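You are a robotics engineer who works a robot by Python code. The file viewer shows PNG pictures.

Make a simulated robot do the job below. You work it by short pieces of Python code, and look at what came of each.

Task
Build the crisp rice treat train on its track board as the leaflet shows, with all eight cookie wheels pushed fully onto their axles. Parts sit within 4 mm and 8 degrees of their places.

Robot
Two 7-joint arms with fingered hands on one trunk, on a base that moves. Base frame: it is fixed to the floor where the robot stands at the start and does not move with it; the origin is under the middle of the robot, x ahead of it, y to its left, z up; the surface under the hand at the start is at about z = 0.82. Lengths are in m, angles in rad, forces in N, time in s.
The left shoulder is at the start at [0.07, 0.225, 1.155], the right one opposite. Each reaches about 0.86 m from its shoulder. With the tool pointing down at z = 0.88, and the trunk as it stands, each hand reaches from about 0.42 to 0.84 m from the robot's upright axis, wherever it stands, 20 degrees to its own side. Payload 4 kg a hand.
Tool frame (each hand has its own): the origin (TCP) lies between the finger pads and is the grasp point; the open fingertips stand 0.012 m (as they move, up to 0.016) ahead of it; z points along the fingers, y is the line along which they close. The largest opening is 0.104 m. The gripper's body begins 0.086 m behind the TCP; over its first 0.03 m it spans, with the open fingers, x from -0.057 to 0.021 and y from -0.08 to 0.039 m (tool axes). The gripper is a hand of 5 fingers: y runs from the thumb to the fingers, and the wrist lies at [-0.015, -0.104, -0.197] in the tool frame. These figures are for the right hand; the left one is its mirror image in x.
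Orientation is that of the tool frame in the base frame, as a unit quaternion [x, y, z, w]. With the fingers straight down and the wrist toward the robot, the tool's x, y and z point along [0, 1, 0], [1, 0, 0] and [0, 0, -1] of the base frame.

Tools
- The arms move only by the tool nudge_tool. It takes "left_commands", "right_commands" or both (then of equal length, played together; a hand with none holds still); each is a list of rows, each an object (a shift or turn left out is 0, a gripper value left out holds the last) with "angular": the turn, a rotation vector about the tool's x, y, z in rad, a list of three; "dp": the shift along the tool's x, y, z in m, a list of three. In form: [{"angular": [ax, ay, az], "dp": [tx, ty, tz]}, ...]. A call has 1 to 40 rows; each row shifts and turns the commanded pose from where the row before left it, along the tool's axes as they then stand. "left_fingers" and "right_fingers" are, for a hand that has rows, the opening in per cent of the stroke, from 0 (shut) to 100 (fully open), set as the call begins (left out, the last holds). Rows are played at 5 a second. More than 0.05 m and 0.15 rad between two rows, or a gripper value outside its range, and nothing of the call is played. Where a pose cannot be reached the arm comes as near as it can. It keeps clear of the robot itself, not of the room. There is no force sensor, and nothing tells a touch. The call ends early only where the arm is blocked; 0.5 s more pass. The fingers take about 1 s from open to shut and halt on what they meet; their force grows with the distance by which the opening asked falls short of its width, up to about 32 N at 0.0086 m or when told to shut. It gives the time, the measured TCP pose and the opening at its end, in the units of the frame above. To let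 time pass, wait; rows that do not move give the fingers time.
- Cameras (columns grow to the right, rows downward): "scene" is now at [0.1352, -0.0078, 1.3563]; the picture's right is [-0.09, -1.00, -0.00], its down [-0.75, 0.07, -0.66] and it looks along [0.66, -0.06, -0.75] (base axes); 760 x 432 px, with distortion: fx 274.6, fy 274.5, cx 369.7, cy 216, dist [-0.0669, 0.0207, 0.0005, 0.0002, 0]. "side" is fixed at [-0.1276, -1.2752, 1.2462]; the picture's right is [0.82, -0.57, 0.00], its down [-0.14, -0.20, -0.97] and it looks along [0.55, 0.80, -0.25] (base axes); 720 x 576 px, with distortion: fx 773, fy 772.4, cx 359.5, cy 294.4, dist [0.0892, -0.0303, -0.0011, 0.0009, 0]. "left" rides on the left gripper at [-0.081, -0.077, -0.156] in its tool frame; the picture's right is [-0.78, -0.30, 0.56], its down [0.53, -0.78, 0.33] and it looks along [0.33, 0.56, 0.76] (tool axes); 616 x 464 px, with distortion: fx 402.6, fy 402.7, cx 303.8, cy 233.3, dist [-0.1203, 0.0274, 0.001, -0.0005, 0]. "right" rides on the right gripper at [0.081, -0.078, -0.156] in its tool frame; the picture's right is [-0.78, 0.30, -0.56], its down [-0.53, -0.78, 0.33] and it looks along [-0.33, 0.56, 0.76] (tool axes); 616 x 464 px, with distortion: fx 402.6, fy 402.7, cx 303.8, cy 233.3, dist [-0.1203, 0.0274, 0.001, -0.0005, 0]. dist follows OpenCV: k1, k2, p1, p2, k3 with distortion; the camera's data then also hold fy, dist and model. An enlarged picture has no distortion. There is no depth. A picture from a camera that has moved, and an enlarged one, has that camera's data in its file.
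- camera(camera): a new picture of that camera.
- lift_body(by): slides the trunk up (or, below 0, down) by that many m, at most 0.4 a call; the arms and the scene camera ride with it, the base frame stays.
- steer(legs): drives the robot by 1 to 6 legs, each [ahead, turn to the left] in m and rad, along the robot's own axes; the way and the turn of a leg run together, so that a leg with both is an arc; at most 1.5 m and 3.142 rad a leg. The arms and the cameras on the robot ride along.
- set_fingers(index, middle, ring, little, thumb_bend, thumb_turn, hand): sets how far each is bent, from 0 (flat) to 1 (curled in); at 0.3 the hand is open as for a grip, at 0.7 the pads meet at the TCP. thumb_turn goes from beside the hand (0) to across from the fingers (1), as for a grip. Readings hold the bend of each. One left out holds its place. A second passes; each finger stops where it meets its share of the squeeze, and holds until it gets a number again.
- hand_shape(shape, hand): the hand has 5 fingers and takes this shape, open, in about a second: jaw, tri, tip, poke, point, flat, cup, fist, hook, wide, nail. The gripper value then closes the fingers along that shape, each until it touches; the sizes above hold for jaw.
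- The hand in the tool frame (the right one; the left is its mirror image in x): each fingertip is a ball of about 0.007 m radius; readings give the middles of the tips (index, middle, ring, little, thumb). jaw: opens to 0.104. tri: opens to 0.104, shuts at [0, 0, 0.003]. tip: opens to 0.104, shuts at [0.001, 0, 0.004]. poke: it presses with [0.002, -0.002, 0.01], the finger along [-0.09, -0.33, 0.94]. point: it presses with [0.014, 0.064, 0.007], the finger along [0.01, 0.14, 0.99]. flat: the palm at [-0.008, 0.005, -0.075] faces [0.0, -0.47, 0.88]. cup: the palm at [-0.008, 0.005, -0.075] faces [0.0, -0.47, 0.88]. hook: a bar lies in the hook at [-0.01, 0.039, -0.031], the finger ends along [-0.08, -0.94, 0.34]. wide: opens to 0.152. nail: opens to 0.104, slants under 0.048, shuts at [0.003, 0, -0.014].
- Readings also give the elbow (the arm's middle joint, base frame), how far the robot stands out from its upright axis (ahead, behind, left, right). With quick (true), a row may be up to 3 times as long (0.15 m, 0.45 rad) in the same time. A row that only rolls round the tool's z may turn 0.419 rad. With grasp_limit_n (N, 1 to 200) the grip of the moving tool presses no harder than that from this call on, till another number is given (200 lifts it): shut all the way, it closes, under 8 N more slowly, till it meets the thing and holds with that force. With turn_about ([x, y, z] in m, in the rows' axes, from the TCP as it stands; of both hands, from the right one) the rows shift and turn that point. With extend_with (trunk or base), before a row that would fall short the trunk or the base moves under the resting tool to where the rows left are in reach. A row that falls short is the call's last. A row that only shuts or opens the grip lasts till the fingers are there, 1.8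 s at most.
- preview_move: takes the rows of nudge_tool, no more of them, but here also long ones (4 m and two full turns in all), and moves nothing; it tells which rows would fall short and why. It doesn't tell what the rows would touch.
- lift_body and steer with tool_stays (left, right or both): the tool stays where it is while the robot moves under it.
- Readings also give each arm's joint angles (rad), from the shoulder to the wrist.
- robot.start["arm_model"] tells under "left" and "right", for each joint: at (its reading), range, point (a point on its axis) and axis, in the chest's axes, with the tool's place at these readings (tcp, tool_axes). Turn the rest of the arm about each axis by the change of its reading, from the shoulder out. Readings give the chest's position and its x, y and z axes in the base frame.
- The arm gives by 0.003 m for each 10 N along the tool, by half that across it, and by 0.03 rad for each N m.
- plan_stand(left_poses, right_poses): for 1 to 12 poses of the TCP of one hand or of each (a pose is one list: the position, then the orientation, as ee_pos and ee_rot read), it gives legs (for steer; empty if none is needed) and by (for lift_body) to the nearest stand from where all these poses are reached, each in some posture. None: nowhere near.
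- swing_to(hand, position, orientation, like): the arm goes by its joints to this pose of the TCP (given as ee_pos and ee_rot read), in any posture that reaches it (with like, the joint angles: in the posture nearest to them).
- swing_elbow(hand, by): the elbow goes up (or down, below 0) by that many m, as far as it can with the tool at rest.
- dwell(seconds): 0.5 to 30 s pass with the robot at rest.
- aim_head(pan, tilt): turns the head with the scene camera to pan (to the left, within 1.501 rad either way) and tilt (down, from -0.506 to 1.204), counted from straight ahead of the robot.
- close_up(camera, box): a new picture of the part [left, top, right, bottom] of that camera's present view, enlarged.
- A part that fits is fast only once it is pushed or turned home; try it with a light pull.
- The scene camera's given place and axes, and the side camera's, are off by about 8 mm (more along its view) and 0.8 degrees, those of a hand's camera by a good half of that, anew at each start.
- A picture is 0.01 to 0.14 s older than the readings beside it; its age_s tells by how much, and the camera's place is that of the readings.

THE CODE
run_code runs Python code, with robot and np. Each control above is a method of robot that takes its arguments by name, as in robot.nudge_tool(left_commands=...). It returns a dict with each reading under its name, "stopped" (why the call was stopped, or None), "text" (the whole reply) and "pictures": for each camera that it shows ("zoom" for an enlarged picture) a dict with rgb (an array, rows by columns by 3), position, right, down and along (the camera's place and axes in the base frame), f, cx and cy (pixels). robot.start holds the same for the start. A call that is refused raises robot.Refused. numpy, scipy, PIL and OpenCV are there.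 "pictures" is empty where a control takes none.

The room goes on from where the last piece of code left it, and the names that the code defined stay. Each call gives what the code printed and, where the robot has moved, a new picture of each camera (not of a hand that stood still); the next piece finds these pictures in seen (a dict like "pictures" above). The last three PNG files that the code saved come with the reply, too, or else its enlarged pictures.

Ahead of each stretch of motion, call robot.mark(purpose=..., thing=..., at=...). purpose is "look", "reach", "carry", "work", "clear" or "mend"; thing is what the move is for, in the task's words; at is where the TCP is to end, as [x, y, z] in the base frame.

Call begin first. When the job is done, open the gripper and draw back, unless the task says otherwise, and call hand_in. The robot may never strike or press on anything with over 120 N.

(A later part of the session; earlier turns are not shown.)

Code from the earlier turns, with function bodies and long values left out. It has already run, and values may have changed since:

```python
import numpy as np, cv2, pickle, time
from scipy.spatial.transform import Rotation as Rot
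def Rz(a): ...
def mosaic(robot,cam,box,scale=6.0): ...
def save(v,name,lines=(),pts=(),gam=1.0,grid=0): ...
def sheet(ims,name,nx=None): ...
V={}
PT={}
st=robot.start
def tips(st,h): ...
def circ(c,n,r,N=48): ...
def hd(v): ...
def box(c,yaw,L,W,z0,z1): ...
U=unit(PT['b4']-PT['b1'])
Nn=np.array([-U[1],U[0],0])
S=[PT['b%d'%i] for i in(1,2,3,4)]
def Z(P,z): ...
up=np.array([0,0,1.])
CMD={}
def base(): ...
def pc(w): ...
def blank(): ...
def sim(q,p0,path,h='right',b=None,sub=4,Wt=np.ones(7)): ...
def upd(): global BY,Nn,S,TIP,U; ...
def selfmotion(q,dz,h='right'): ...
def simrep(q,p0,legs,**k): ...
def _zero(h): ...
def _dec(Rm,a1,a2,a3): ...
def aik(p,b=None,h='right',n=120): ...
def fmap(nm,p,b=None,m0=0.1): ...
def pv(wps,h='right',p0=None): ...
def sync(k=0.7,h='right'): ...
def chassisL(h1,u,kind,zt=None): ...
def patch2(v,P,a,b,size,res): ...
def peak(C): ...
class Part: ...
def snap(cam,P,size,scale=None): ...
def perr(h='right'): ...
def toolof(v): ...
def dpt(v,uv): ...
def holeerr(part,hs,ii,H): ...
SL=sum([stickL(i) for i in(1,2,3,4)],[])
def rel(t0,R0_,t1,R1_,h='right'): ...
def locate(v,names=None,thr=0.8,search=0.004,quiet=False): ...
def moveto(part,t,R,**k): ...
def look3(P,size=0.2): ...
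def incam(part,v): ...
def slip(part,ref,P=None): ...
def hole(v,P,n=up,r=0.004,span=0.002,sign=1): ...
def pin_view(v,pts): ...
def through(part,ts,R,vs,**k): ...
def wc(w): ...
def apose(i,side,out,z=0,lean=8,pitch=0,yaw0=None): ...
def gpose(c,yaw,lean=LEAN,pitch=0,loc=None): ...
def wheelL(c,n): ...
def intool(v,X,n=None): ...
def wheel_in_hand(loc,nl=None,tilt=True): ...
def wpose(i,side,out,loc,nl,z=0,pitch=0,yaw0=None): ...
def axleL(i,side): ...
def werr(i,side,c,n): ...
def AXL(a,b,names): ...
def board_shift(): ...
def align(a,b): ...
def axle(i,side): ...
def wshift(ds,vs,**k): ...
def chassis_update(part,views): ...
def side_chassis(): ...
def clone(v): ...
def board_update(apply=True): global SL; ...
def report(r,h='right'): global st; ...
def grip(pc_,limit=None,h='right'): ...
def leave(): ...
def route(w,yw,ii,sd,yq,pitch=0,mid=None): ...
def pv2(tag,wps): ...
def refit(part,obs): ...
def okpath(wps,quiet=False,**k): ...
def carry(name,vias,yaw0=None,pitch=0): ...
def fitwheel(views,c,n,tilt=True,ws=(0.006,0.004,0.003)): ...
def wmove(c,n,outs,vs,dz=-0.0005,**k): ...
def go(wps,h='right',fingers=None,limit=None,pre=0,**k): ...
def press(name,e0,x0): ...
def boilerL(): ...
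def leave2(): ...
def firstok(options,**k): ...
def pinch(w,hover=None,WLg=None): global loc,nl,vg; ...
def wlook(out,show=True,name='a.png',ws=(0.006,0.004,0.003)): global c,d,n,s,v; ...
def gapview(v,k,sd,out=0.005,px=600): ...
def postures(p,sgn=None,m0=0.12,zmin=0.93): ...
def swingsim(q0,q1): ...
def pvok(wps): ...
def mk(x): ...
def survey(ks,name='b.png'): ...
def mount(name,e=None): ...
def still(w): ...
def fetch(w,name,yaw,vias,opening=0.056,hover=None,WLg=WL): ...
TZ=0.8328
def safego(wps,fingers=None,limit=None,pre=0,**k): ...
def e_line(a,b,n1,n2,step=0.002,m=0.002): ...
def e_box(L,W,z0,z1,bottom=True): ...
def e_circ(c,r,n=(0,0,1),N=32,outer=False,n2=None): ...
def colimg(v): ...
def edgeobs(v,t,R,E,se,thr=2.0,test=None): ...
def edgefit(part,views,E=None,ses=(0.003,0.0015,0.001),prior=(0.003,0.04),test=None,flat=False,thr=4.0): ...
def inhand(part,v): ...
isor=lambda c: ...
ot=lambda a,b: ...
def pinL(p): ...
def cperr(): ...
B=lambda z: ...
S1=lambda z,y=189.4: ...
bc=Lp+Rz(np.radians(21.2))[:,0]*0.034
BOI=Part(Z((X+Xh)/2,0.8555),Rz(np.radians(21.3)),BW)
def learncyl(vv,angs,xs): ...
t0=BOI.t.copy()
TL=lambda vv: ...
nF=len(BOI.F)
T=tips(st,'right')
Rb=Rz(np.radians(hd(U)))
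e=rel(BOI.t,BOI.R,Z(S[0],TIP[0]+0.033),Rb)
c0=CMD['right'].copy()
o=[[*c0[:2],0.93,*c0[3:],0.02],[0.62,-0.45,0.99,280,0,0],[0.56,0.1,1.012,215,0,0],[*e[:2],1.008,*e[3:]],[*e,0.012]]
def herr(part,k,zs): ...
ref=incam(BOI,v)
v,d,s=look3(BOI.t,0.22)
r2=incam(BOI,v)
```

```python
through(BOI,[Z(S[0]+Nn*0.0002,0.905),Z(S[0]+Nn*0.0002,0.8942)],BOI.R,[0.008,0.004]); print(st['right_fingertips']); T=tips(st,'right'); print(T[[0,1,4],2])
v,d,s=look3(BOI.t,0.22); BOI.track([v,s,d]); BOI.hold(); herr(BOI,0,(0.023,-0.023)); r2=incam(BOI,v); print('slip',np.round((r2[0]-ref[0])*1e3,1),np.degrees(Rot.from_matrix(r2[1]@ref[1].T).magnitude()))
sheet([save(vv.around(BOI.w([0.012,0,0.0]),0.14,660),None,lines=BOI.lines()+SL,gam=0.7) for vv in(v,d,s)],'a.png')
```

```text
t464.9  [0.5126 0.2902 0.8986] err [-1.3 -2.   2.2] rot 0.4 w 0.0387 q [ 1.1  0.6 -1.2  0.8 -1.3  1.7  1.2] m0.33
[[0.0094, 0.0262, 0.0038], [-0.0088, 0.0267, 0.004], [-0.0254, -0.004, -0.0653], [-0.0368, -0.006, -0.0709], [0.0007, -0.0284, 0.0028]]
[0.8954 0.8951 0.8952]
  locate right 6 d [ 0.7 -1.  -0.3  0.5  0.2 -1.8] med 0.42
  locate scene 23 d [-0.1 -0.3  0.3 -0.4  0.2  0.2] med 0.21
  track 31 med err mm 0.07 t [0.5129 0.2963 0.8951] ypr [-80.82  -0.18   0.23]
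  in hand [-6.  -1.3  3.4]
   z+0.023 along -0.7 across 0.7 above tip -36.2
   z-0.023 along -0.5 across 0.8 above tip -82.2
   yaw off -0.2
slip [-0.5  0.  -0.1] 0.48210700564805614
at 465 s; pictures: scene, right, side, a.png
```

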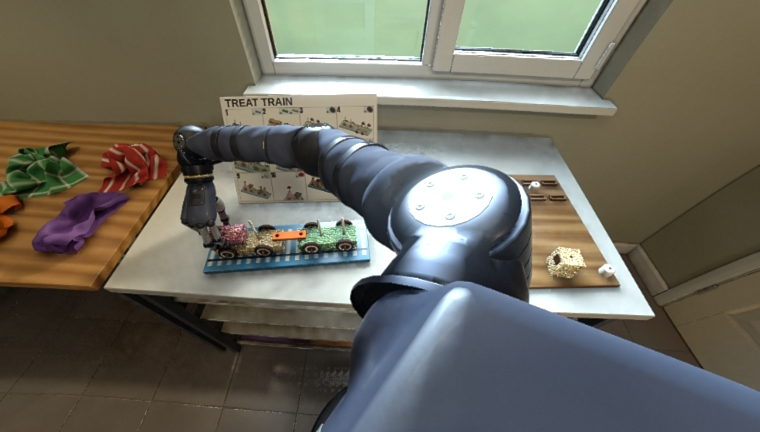

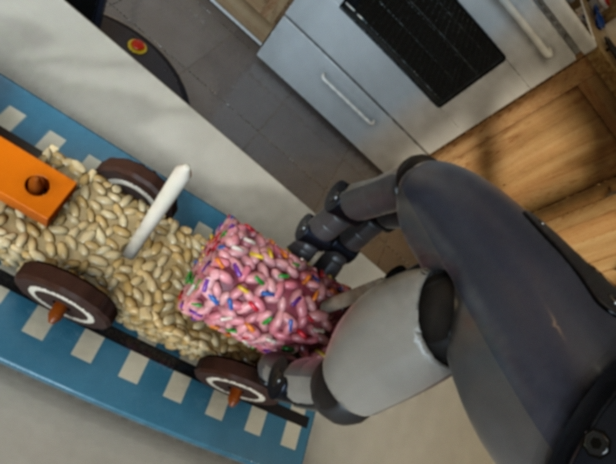

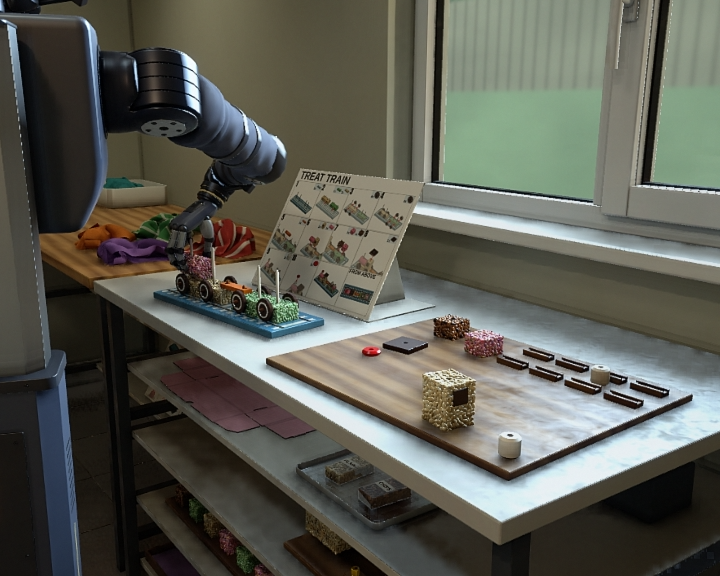

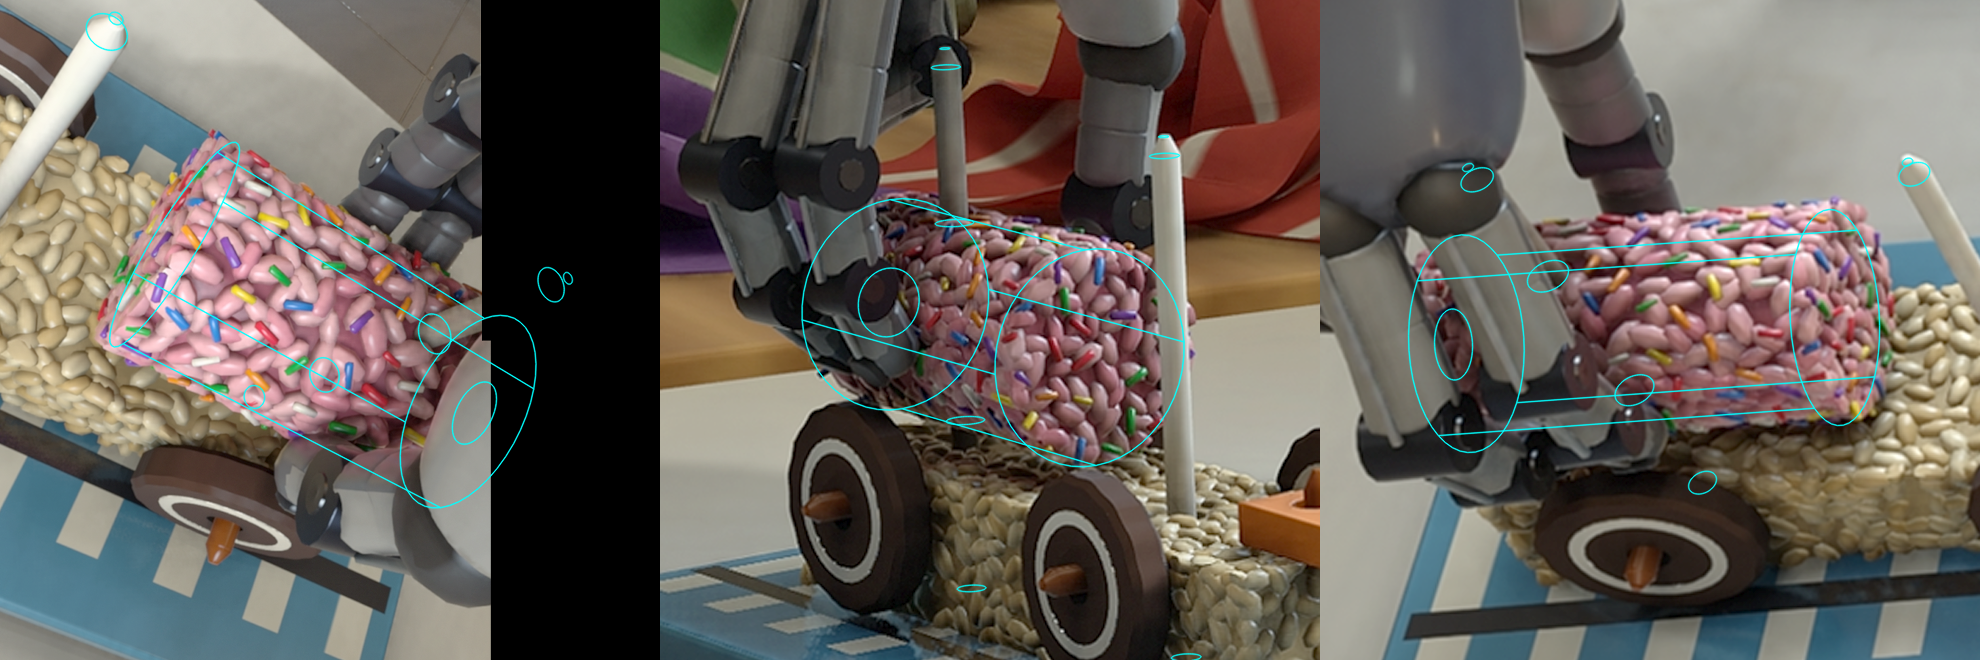

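```python
moveto(BOI,BOI.t+[0,0,-0.003],BOI.R)
robot.mark(purpose='clear',thing='pink boiler',at=[*CMD['right'][:2],0.985])
grip(pc(0.060))
v,d,s=look3(BOI.t,0.22); BOI.track([v,s,d]); herr(BOI,0,(0.023,-0.023))
cabp=PT['cab']; LC=box(cabp,-4,0.050,0.048,TZ,0.8924)+[circ(cabp,up,0.004)]; dC=snap('side',cabp-[0,0,0.03],0.13); sC=snap('scene',cabp-[0,0,0.03],0.15)
sheet([save(vv.around(BOI.w([0.012,0,0.0]),0.14,660),None,lines=BOI.lines()+SL,gam=0.7) for vv in(v,d,s)]+[save(vv.around(cabp-[0,0,0.025],0.11,660),None,lines=LC,gam=0.8) for vv in(V['r0'],dC,sC)],'a.png',3)
c0=CMD['right'].copy(); C=lambda z,y=266:[*cabp[:2],z,y,0,0]; S2=lambda z,y=189.4:[*S[1][:2],z,y,0,0]; up0=[*c0[:2],0.99,*c0[3:]]
for nm,via in dict(s=[],a=[[0.6,-0.1,0.99,230,0,0]],b=[[0.62,-0.35,0.99,266,0,0]]).items():
    w=[up0]+via+[C(0.96),C(0.885),C(0.99)]; k=pvok(w); print(nm,k)
    if k[0]==99:
        for n2,v2 in dict(s=[],p=[[0.6,-0.1,1.03,230,0,0]],q=[[0.6,-0.45,1.02,260,0,0],[0.56,0.1,1.03,215,0,0]]).items(): print('   ',n2,pvok(w+v2+[S2(1.02),S2(0.92)]),len(w))
```

```text
t465.5  [0.5131 0.2909 0.8953] err [-0.8 -1.3  1.9] rot 0.4 w 0.0387 q [ 1.1  0.6 -1.2  0.8 -1.3  1.7  1.2] m0.34
t467.2  [0.5135 0.2909 0.8951] err [-0.4 -1.3  1.7] rot 0.4 w 0.0609 q [ 1.1  0.6 -1.2  0.8 -1.3  1.7  1.2] m0.34
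  locate right 5 d [ 0.4  0.6 -0.1 -0.  -0.  -2.1] med 0.23
  locate scene 23 d [-0.1 -0.2  0.1 -0.4  0.2  0.2] med 0.19
  track 33 med err mm 0.07 t [0.5131 0.2955 0.8907] ypr [-81.24   0.26   1.17]
   z+0.023 along 0.3 across 0.3 above tip -40.7
   z-0.023 along 0.1 across 1.3 above tip -86.7
   yaw off -0.6
s (99, '')
    s (5, ' 6: joint 1, 2 at its end (1 is at the s') 4
    p (6, ' 7: joint 1, 2 at its end (1 is at the s') 4
    q (7, ' 8: joint 1, 2 at its end (1 is at the s') 4
a (99, '')
    s (6, ' 7: joint 1, 2 at its end (1 is at the s') 5
    p (7, ' 8: joint 1, 2 at its end (1 is at the s') 5
    q (8, ' 9: joint 1, 2 at its end (1 is at the s') 5
b (99, '')
    s (6, ' 7: joint 1, 2 at its end (1 is at the s') 5
    p (7, ' 8: joint 1, 2 at its end (1 is at the s') 5
    q (8, ' 9: joint 1, 2 at its end (1 is at the s') 5
at 468 s; pictures: scene, right, side, a.png
```

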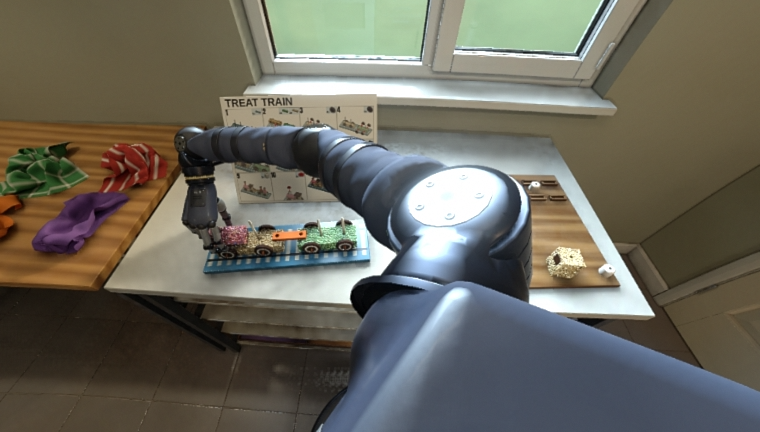

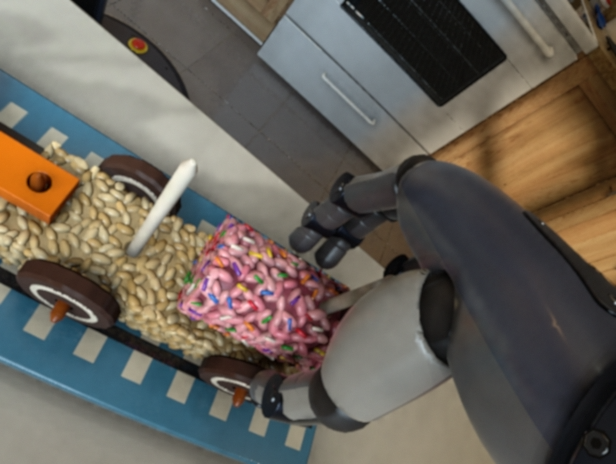

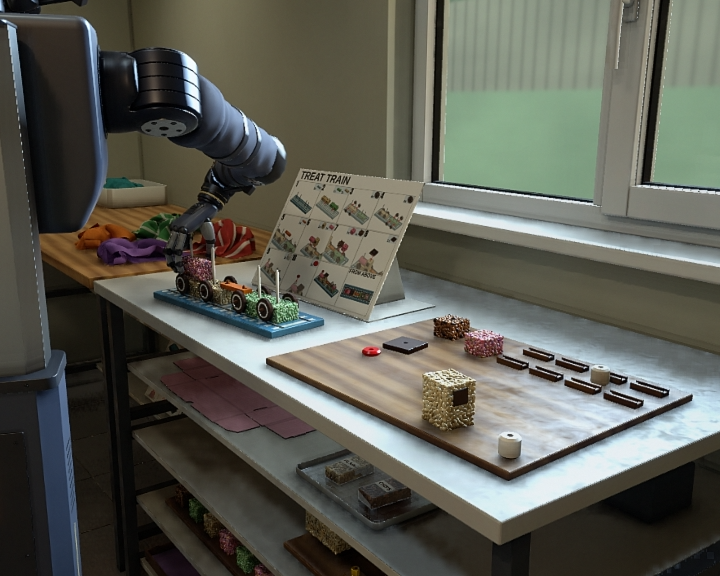

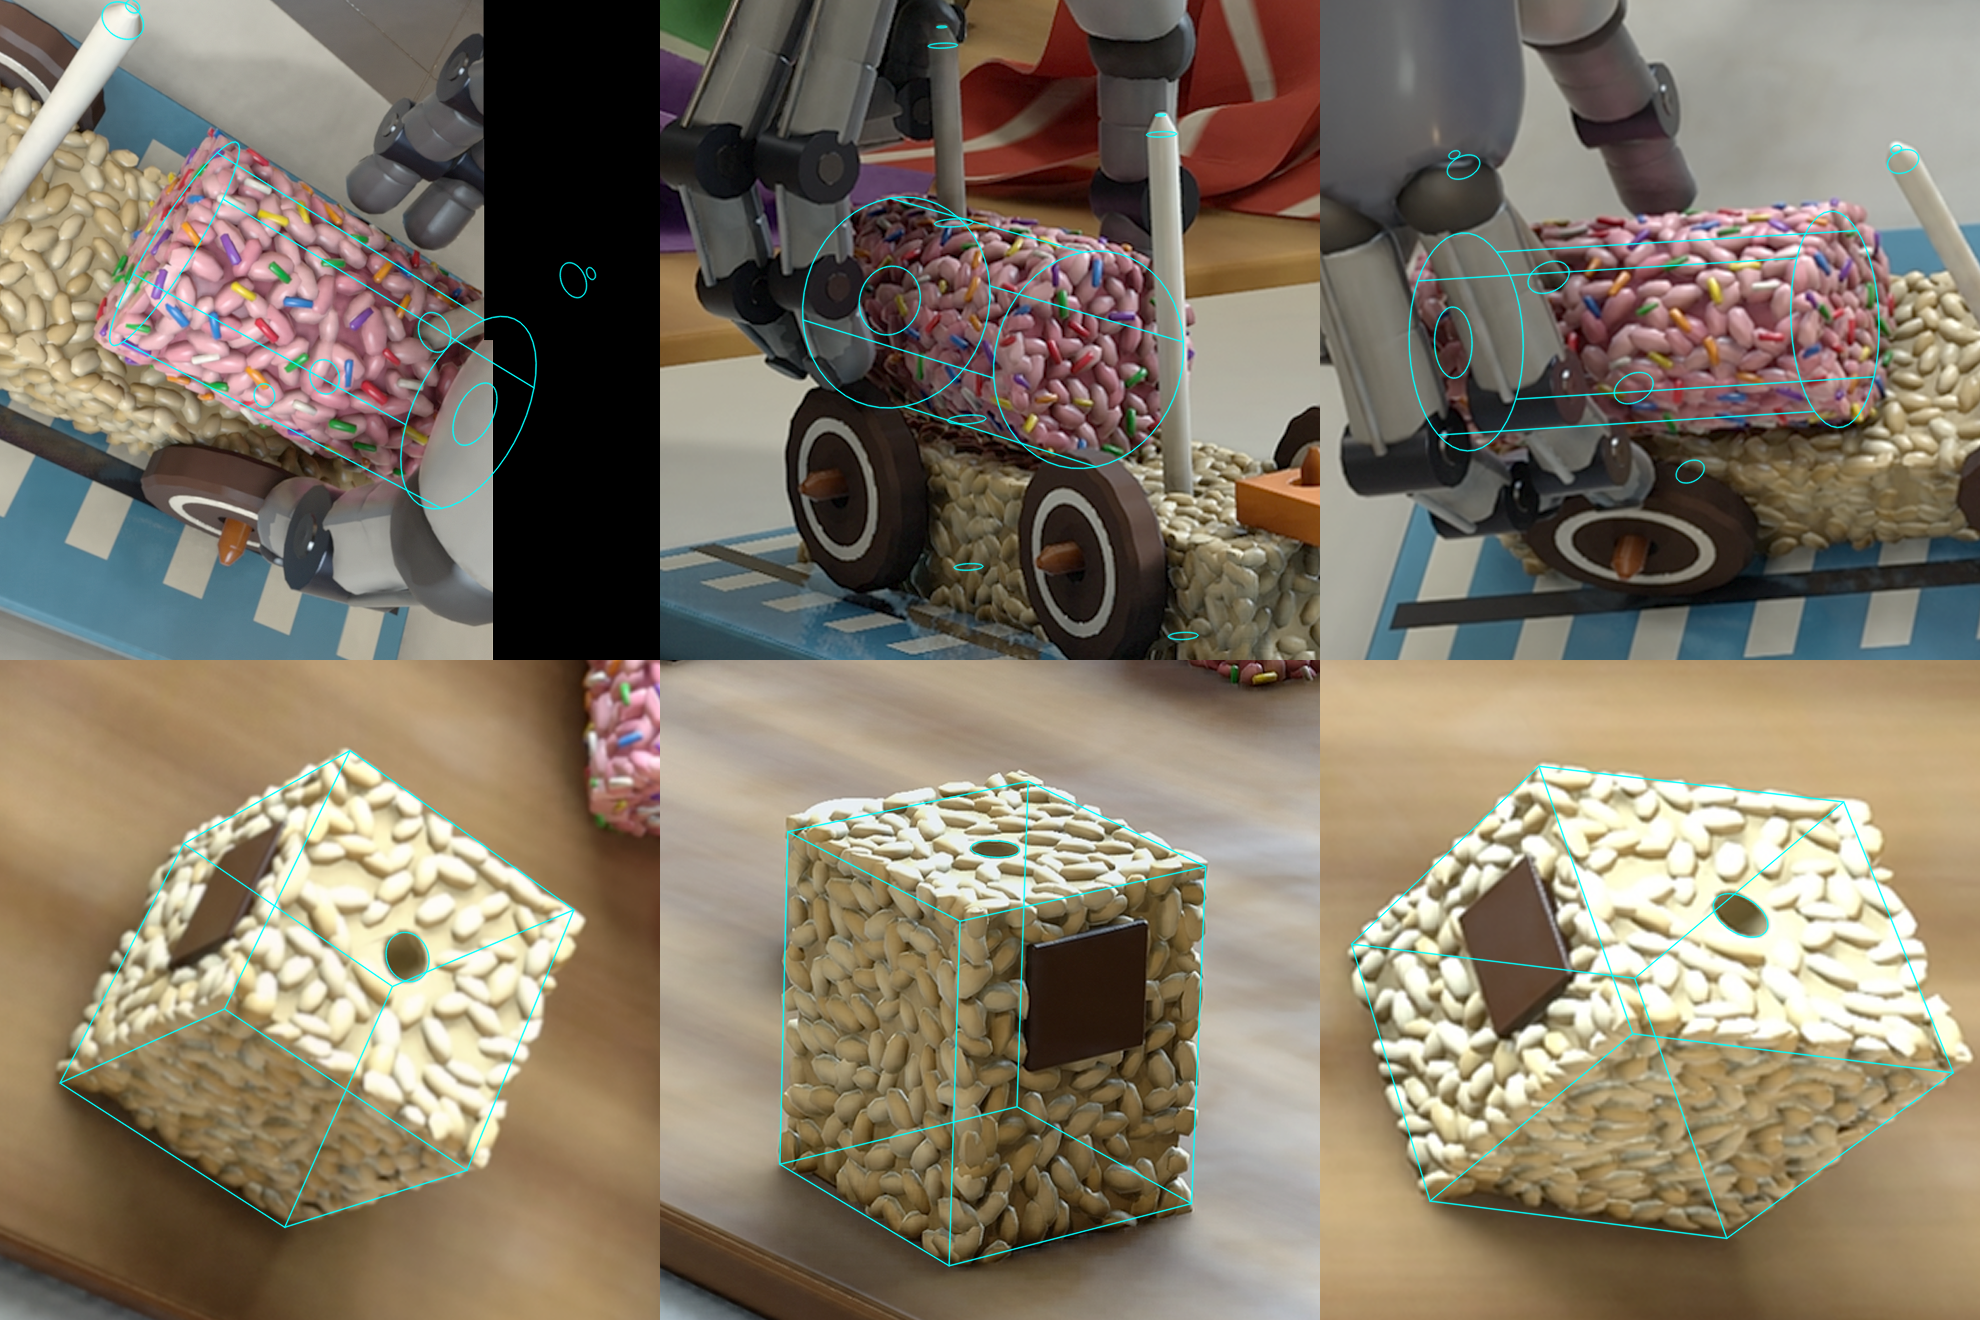

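```python
for nm,via in dict(s=[],a=[[0.6,-0.1,0.99,230,0,0]],c=[[0.56,0.1,1.0,215,0,0],[0.62,-0.45,0.99,280,0,0]],d=[[0.62,0.0,1.0,260,0,0],[0.68,-0.3,0.98,290,0,0]]).items():
    w=[up0]+via+[C(0.94),C(0.882),C(0.96)]; k=pvok(w); print(nm,k,len(w))
    if k[0]==99:
        for n2,(v2,y) in dict(s=([],369.4),p=([[0.68,-0.2,1.02,330,0,0]],369.4),q=([[0.66,-0.45,0.99,280,0,0],[0.56,0.1,1.02,215,0,0]],189.4),r=([[0.7,-0.2,1.02,230,0,0]],189.4),t=([[0.6,-0.45,1.0,200,0,0],[0.6,-0.1,1.02,189,0,0]],189.4),u=([[0.5,-0.15,1.02,200,0,0]],189.4)).items(): print('   ',n2,pvok(w+v2+[S2(1.012,y),S2(0.917,y)]))
blank()
```

```text
s (99, '') 4
    s (4, ' 5: joint 4 at its end (1 is at the shou')
    p (99, '')
    q (7, ' 8: joint 1, 2 at its end (1 is at the s')
    r (99, '')
    t (99, '')
    u (99, '')
a (99, '') 5
    s (5, ' 6: joint 4 at its end (1 is at the shou')
    p (99, '')
    q (8, ' 9: joint 1, 2 at its end (1 is at the s')
    r (99, '')
    t (99, '')
    u (99, '')
c (99, '') 6
    s (6, ' 7: joint 4 at its end (1 is at the shou')
    p (99, '')
    q (99, '')
    r (99, '')
    t (99, '')
    u (99, '')
d (2, ' 3: joint 3, 6 at its end (1 is at the s') 6
at 468 s; pictures: scene, side, z.png
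```

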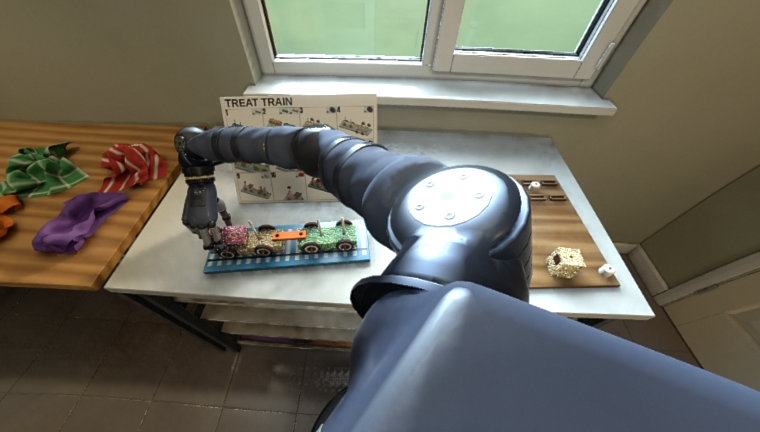

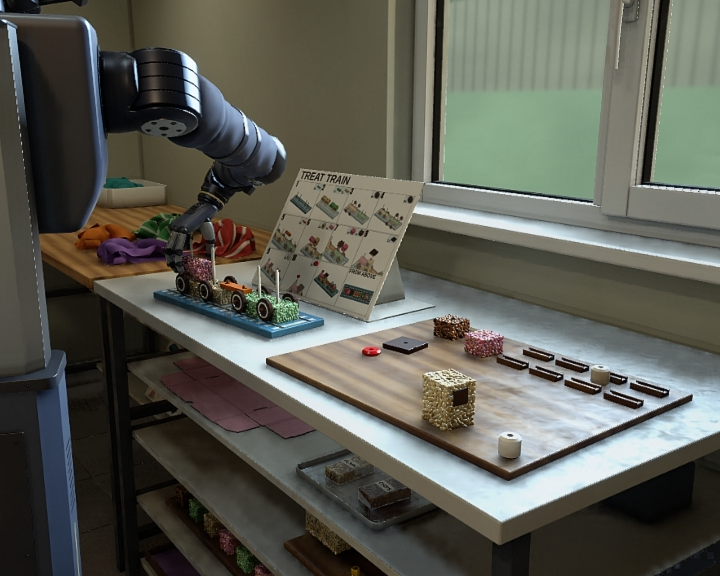

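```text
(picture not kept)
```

```python
CABW=box([0,0],0,0.050,0.048,-0.0596,0)+[circ(np.zeros(3),up,0.004),circ(np.array([0,0,-0.0596]),up,0.004)]
CAB=Part(cabp,Rz(np.radians(-4)),CABW)
g=gpose(CAB.w([0,0,-0.015]),266,0,0,loc=np.array([0,-0.0004,0.004])); g[0]+=0.0004; g[1]+=0.0015
robot.mark(purpose='reach',thing='cab',at=g[:3]); c0=CMD['right'].copy()
o=[[*c0[:2],0.925,*c0[3:],0.018],[*c0[:2],0.992,*c0[3:],0.03],[0.54,-0.1,0.99,228,0,0],[*g[:2],0.965,*g[3:]],[*g[:2],0.915,*g[3:],0.025]]
safego(o,fingers=pc(0.070),v=0.046,blend=0.03)
v=mosaic(robot,'right',[60,130,420,464],3.5); d=snap('side',cabp-[0,0,0.02],0.14); T=tips(st,'right')
print(hole(v,cabp+[0,0,0],span=0.003),hole(d,cabp),cabp)
sheet([save(vv.around(cabp-[0,0,0.015],0.13,900),None,lines=CAB.lines()+TL(vv),gam=0.8) for vv in(v,d)],'a.png')
survey([(0,1),(0,-1),(1,1),(1,-1)])
```

```text
t473.4  [ 0.5161 -0.5498  0.9149] err [ 0.9 -1.1 -0.1] rot 0.3 w 0.0717 q [ 0.7  2.3 -2.4  2.  -2.3  0.5 -0.2] m0.12
(array([ 0.5148, -0.551 ,  0.8924]), np.float32(44.848064)) (array([ 0.5146, -0.55  ,  0.8924]), np.float32(45.0)) [ 0.5149 -0.5498  0.8924]
  board moved: stick1 [-0.   0.1  0. ] stick4 [-0.2  0.   0. ] 31
  track 9 med err mm 0.08 t [0.5276 0.215  0.867 ] ypr [99.41  0.    0.  ]
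  track 28 med err mm 0.07 t [0.5504 0.0592 0.8672] ypr [-80.92   0.     0.  ]
  wheel [0.5458 0.2993 0.859 ] hd -166.6 tilt -2.2 [9, 22] res 0.52
0 1  vs axle: out 6.7 along -3.3 up -3.3 mm; yaw 4.0 tilt 2.2
  wheel [0.4849 0.2861 0.8605] hd 9.7 tilt -0.1 [72, 71] res 0.14
0 -1  vs axle: out 5.5 along -0.3 up -1.8 mm; yaw 0.3 tilt 0.1
  wheel [0.5596 0.2073 0.8608] hd -170.3 tilt -1.9 [28, 19] res 0.19
1 1  vs axle: out 5.3 along -0.2 up -1.5 mm; yaw 0.3 tilt 1.9
  wheel [0.4996 0.1974 0.8605] hd 8.7 tilt -0.3 [72, 72] res 0.16
1 -1  vs axle: out 5.5 along -0.1 up -1.9 mm; yaw -0.7 tilt 0.3
at 473 s; pictures: scene, right, side, a.png, b.png
```

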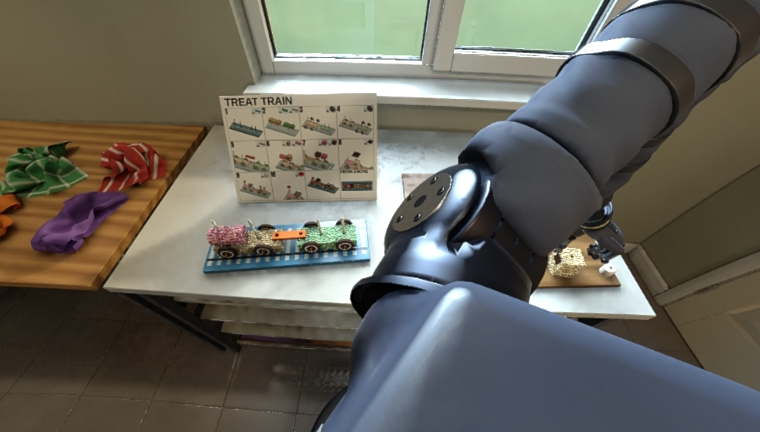

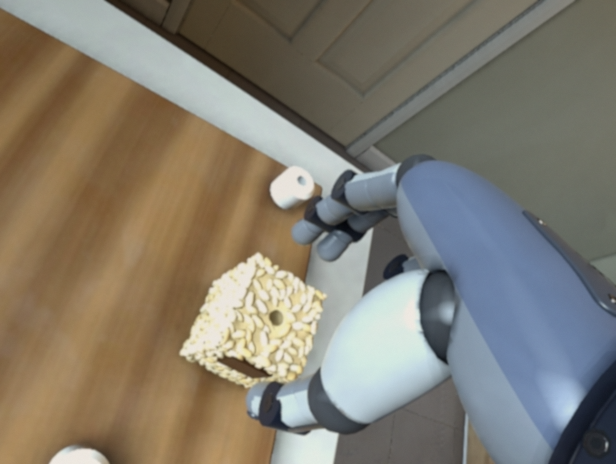

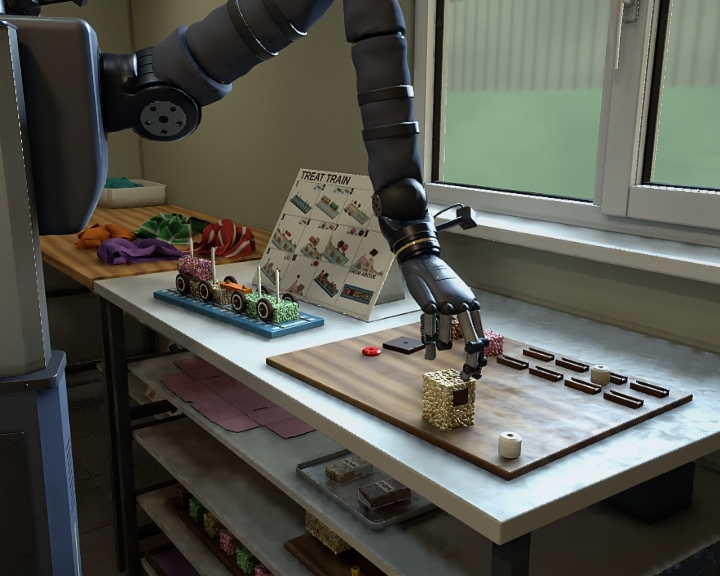

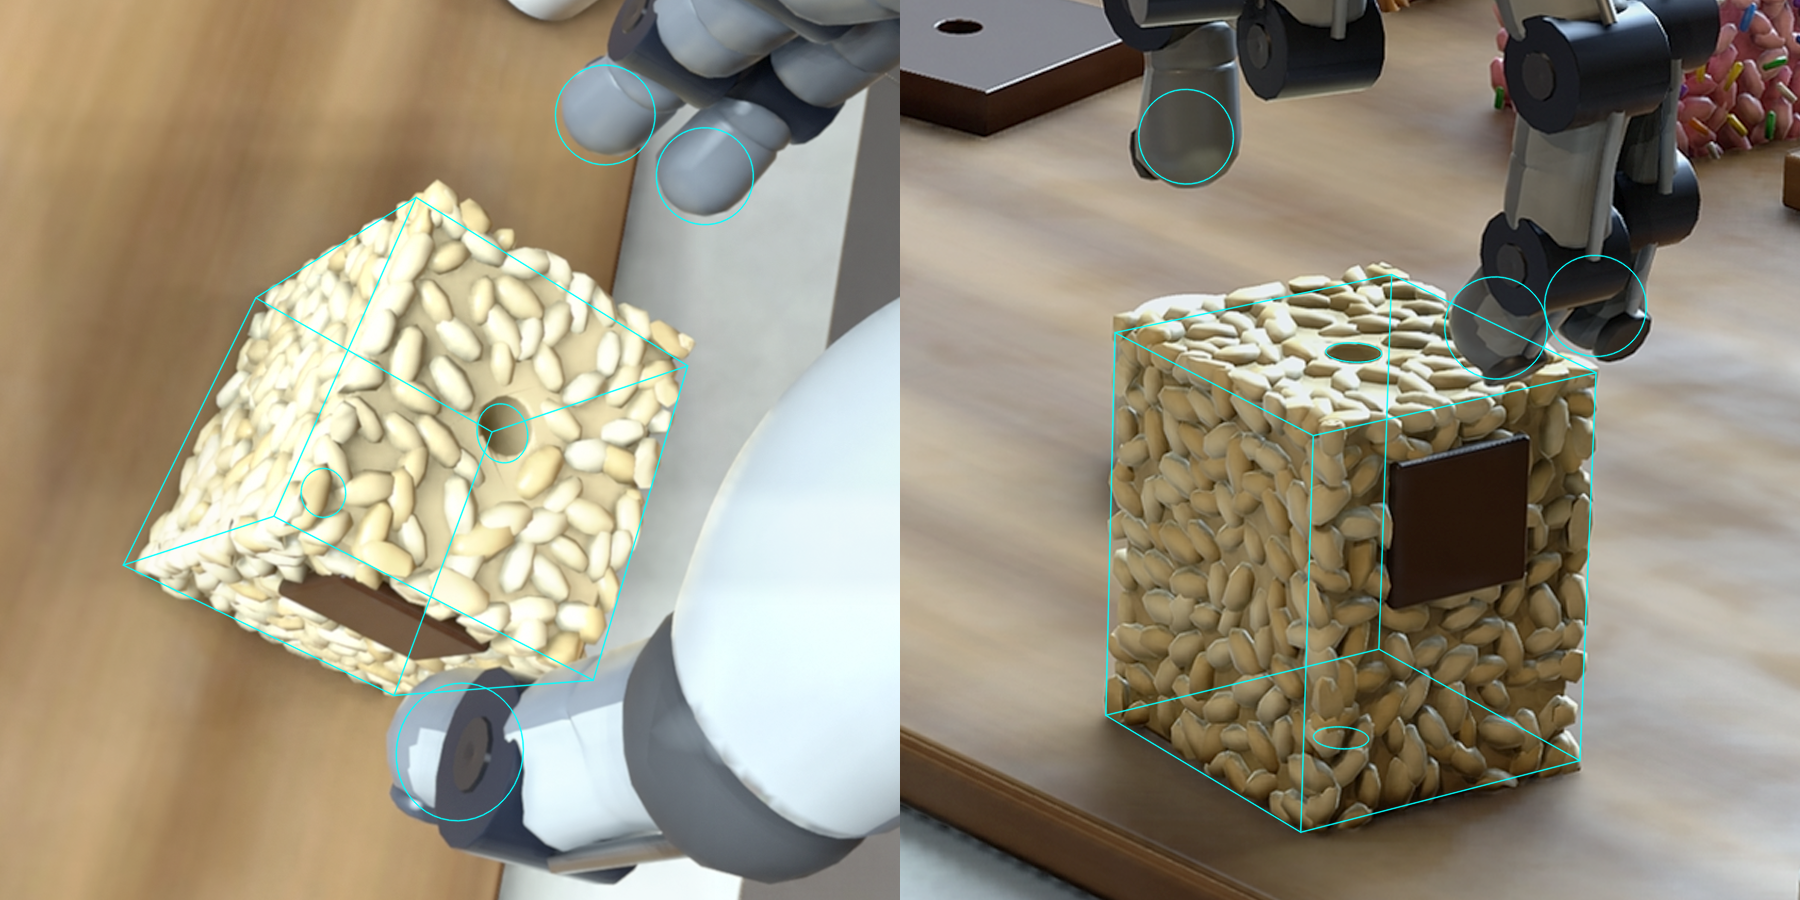

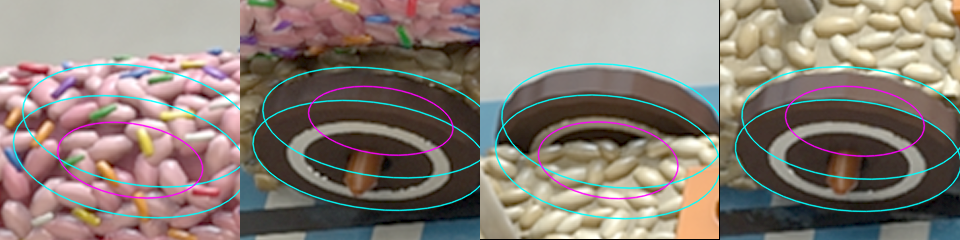

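```python
safego([[*g,0.012]]); T=tips(st,'right'); print(np.round((T[[0,1,4]]-CAB.t)@CAB.R*1e3,1))
v=mosaic(robot,'right',[130,160,400,464],3.5); d=snap('side',cabp-[0,0,0.02],0.14); pin_view(v,[cabp])
grid=lambda xs,ys,z:[[x,y,z] for x in xs for y in ys]
CAB.F=[]; CAB.learn(v,[p for p in grid((-0.008,0.004,0.016),(-0.016,-0.005,0.006,0.016),0.0012)],size=0.012)
CAB.learn(v,[[0.0245,y,z] for y in(-0.012,0,0.012) for z in(-0.012,-0.028,-0.044)],a=(0,1,0),b=(0,0,1),size=0.013)
CAB.learn(d,[[x,-0.0245,z] for x in(-0.015,0,0.015) for z in(-0.037,-0.05)],a=(1,0,0),b=(0,0,1),size=0.013)
CAB.learn(d,[[-0.0245,y,z] for y in(-0.012,0.012) for z in(-0.015,-0.035,-0.05)],a=(0,0,1),b=(0,1,0),size=0.013)
im=[save(vv.around(cabp-[0,0,0.015],0.13,800),None,lines=CAB.lines()+TL(vv),gam=0.8) for vv in(v,d)]
assert abs(((T[0]+T[1])/4+T[4]/2-CAB.t)@CAB.R[:,1])<0.003
grip(0,14); print(st['right_fingertips'])
v=mosaic(robot,'right',[130,160,400,464],3.5); d=snap('side',cabp-[0,0,0.02],0.14); CAB.track([v,d]); CAB.hold(); T=tips(st,'right')
sheet(im+[save(vv.around(cabp-[0,0,0.015],0.13,800),None,lines=CAB.lines()+TL(vv),gam=0.8) for vv in(v,d)],'a.png',2)
```

```text
t474.6  [ 0.5149 -0.5493  0.8815] err [-0.3 -0.6  0.1] rot 0.3 w 0.0717 q [ 0.8  2.3 -2.5  1.9 -2.3  0.5 -0.1] m0.04
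[[  9.  -40.7 -15.2]
 [ -9.  -41.4 -15. ]
 [ -0.5  43.5 -13.4]]
  pinned [-0.1  0.8 -0.1 -0.5 -0.   0. ]
t476.1  [ 0.515  -0.5491  0.8818] err [-0.2 -0.4  0.4] rot 0.3 w 0.0463 q [ 0.8  2.3 -2.5  1.9 -2.3  0.5 -0.1] m0.04
[[0.0092, 0.0282, 0.0031], [-0.009, 0.0284, 0.0038], [-0.0251, -0.0063, -0.0568], [-0.0356, -0.0082, -0.063], [0.0001, -0.0347, 0.0032]]
  track 31 med err mm 0.08 t [ 0.5158 -0.5464  0.8926] ypr [-5.54  0.42  0.59]
  in hand [  0.6  -2.8 -10.8]
at 476 s; pictures: scene, right, side, a.png
```

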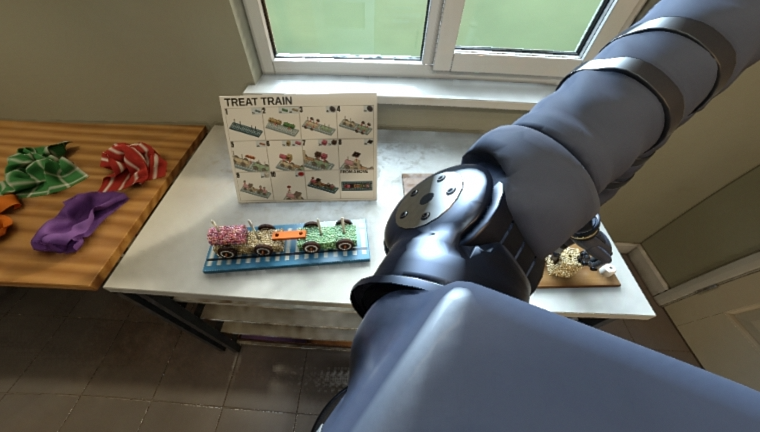

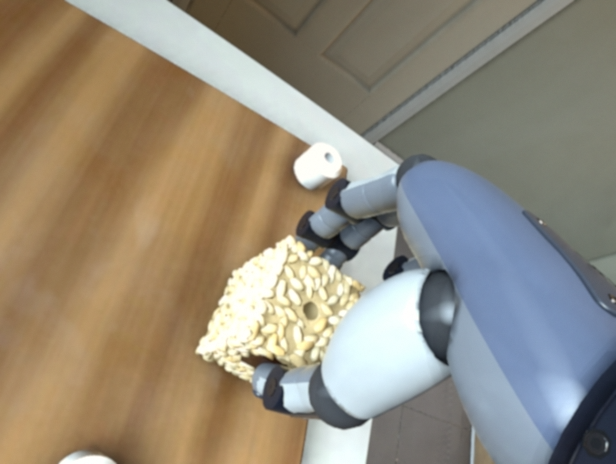

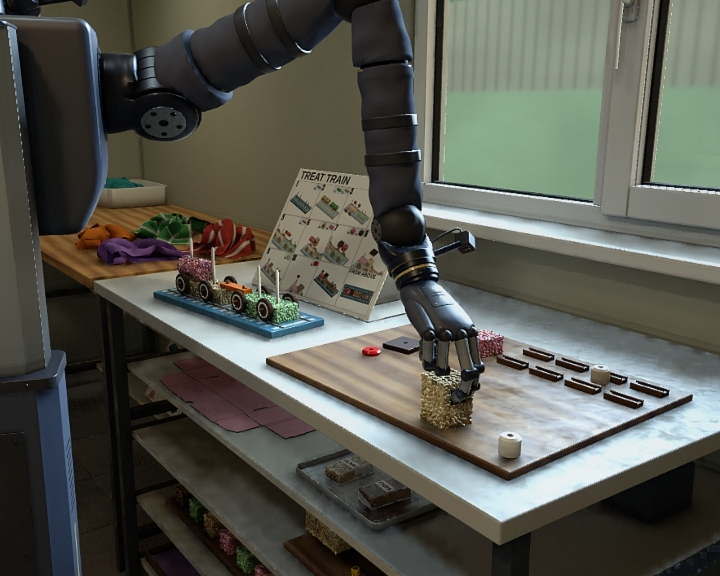

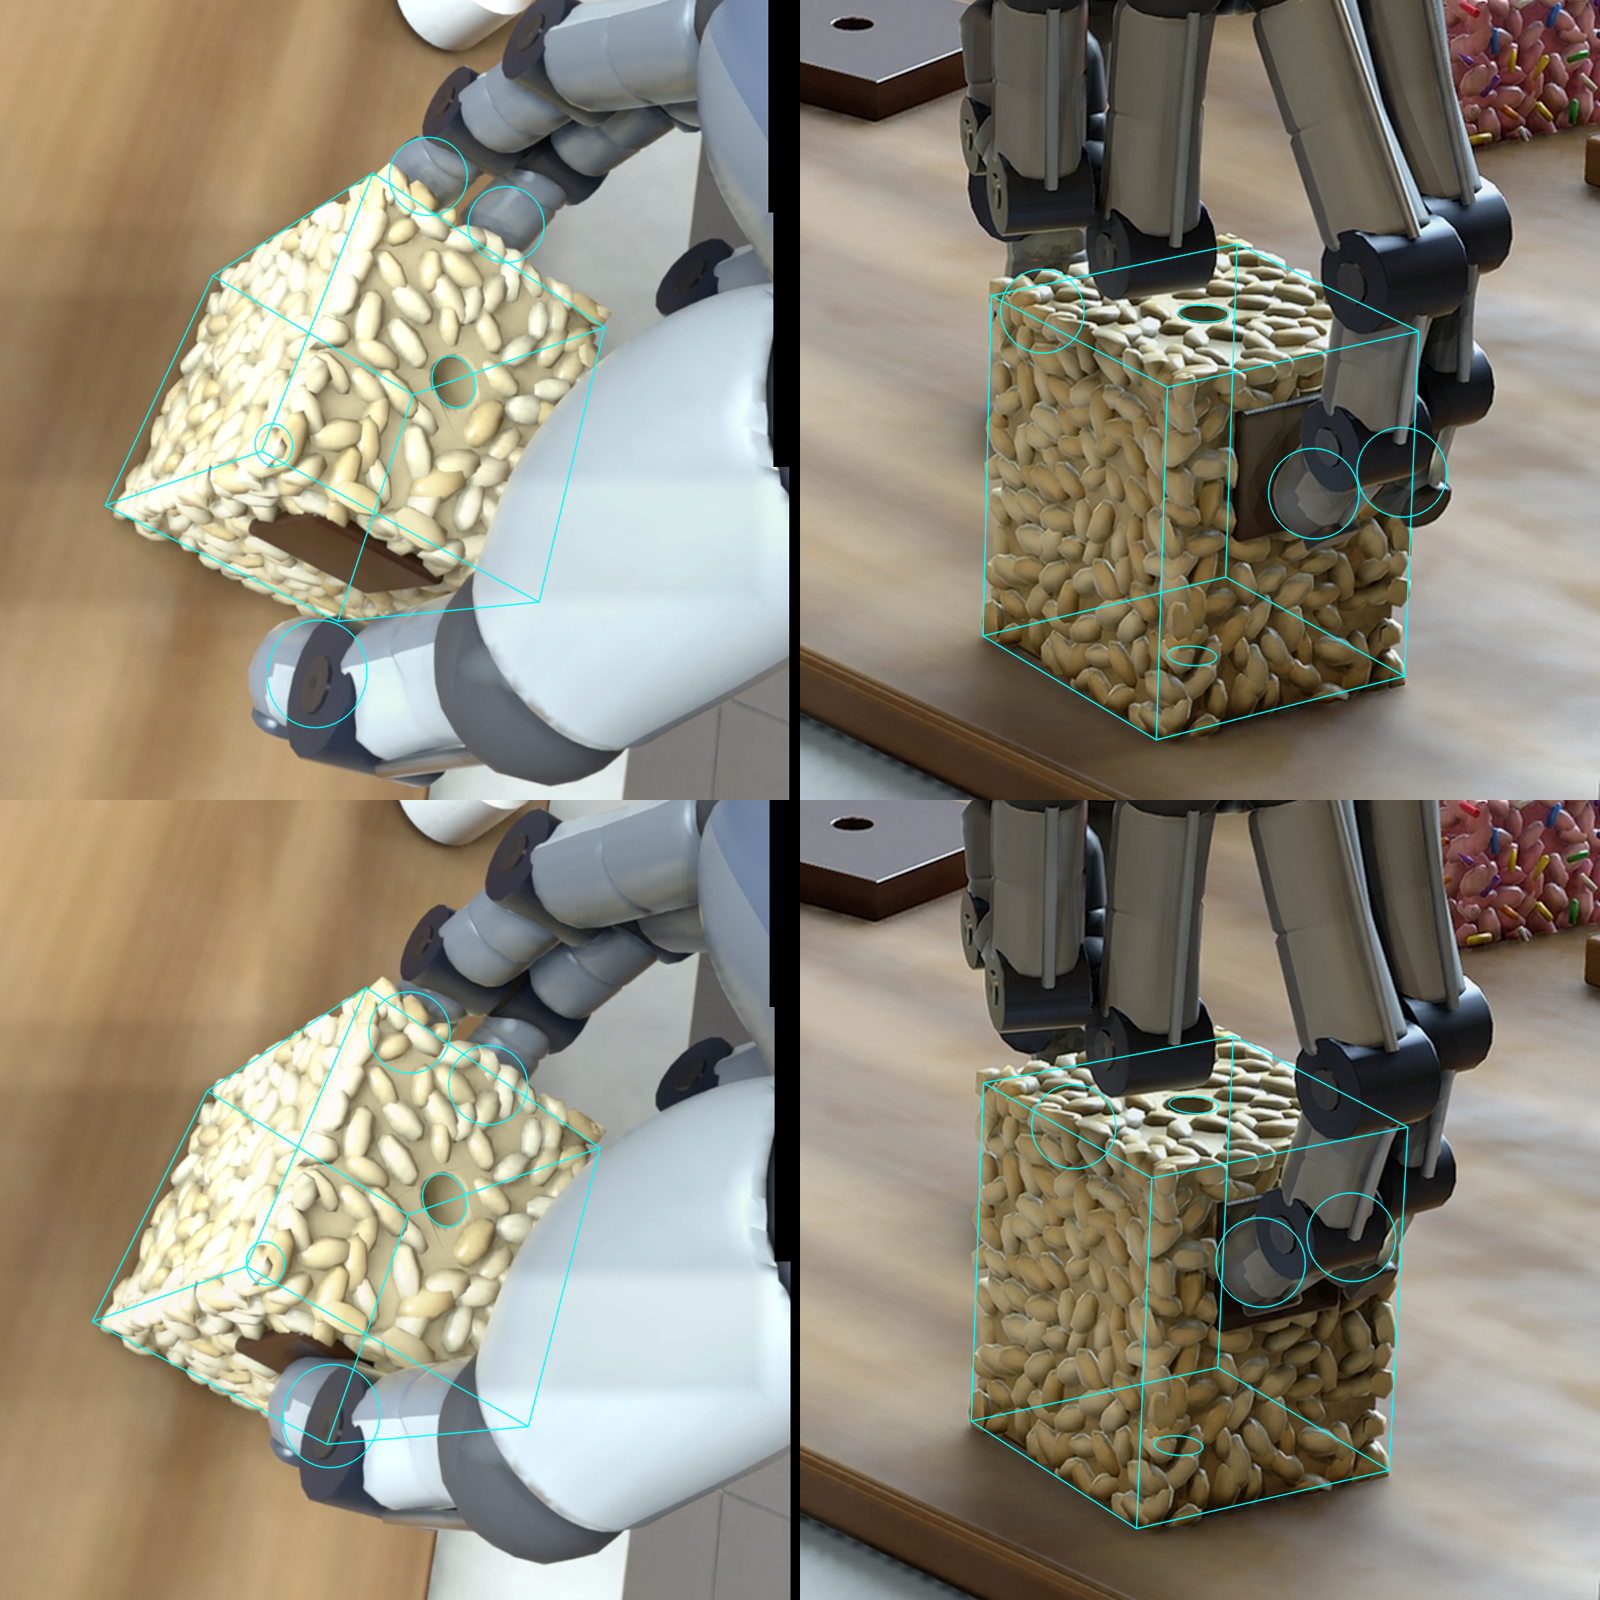

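```python
Rc=Rz(np.radians(hd(U)-0.8)); e=rel(CAB.t,CAB.R,Z(S[1],TIP[1]+0.069),Rc); print(e); c0=CMD['right'].copy()
robot.mark(purpose='carry',thing='cab',at=[*e[:2],0.917])
tail=[[*e[:2],1.022,*e[3:]],[*e,0.012]]; low=[[*e[:2],0.917,*e[3:]]]; head=[[*c0[:2],0.96,*c0[3:],0.025]]
o=firstok([head+via+tail+low for via in([[0.53,-0.15,1.02,205,0,0]],[[0.5,-0.15,1.02,200,0,0]],[[0.6,-0.45,1.0,200,0,0],[0.6,-0.1,1.02,189,0,0]],[[0.7,-0.2,1.02,230,0,0]])],v=0.042,w=0.12,blend=0.04)
safego(o[:-1],v=0.042,w=0.12,blend=0.04); print(st['right_fingertips']); assert st['right_width']>0.04
CAB.ride(); v,d,s=look3(CAB.t-[0,0,0.04],0.22); CAB.track([v,s,d]); CAB.hold(); herr(CAB,1,(0,-0.0596))
sheet([save(vv.around(CAB.w([0,0,-0.045]),0.16,660),None,lines=CAB.lines()+SL,gam=0.8) for vv in(v,d,s)],'a.png')
```

```text
[  0.5231   0.2145   1.0045 190.1517   0.3988  -0.605 ]
PREVIEW 26 : row 26 (row 26: joint 1, 2 at its end (1 is at the shoulder); short by 0.017 m and 0.0 rad; another posture of the arm reaches the last pose;
PREVIEW 26 : row 26 (row 26: joint 1, 2 at its end (1 is at the shoulder); short by 0.017 m and 0.0 rad; another posture of the arm reaches the last pose;
PREVIEW 32 : row 32 (row 32: joint 1, 2 at its end (1 is at the shoulder); short by 0.017 m and 0.0 rad; another posture of the arm reaches the last pose;
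PREVIEW 28 : row 28 (row 28: joint 1, 2 at its end (1 is at the shoulder); short by 0.017 m and 0.0 rad; another posture of the arm reaches the last pose;
Traceback (most recent call last):
  File "code123", line 4, in <module>
    o=firstok([head+via+tail+low for via in([[0.53,-0.15,1.02,205,0,0]],[[0.5,-0.15,1.02,200,0,0]],[[0.6,-0.45,1.0,200,0,0],[0.6,-0.1,1.02,189,0,0]],[[0.7,-0.2,1.02,230,0,0]])],v=0.042,w=0.12,blend=0.04)
  File "code69", line 8, in firstok
    raise AssertionError('no route')
AssertionError: no route
at 476 s; pictures: scene, side
```

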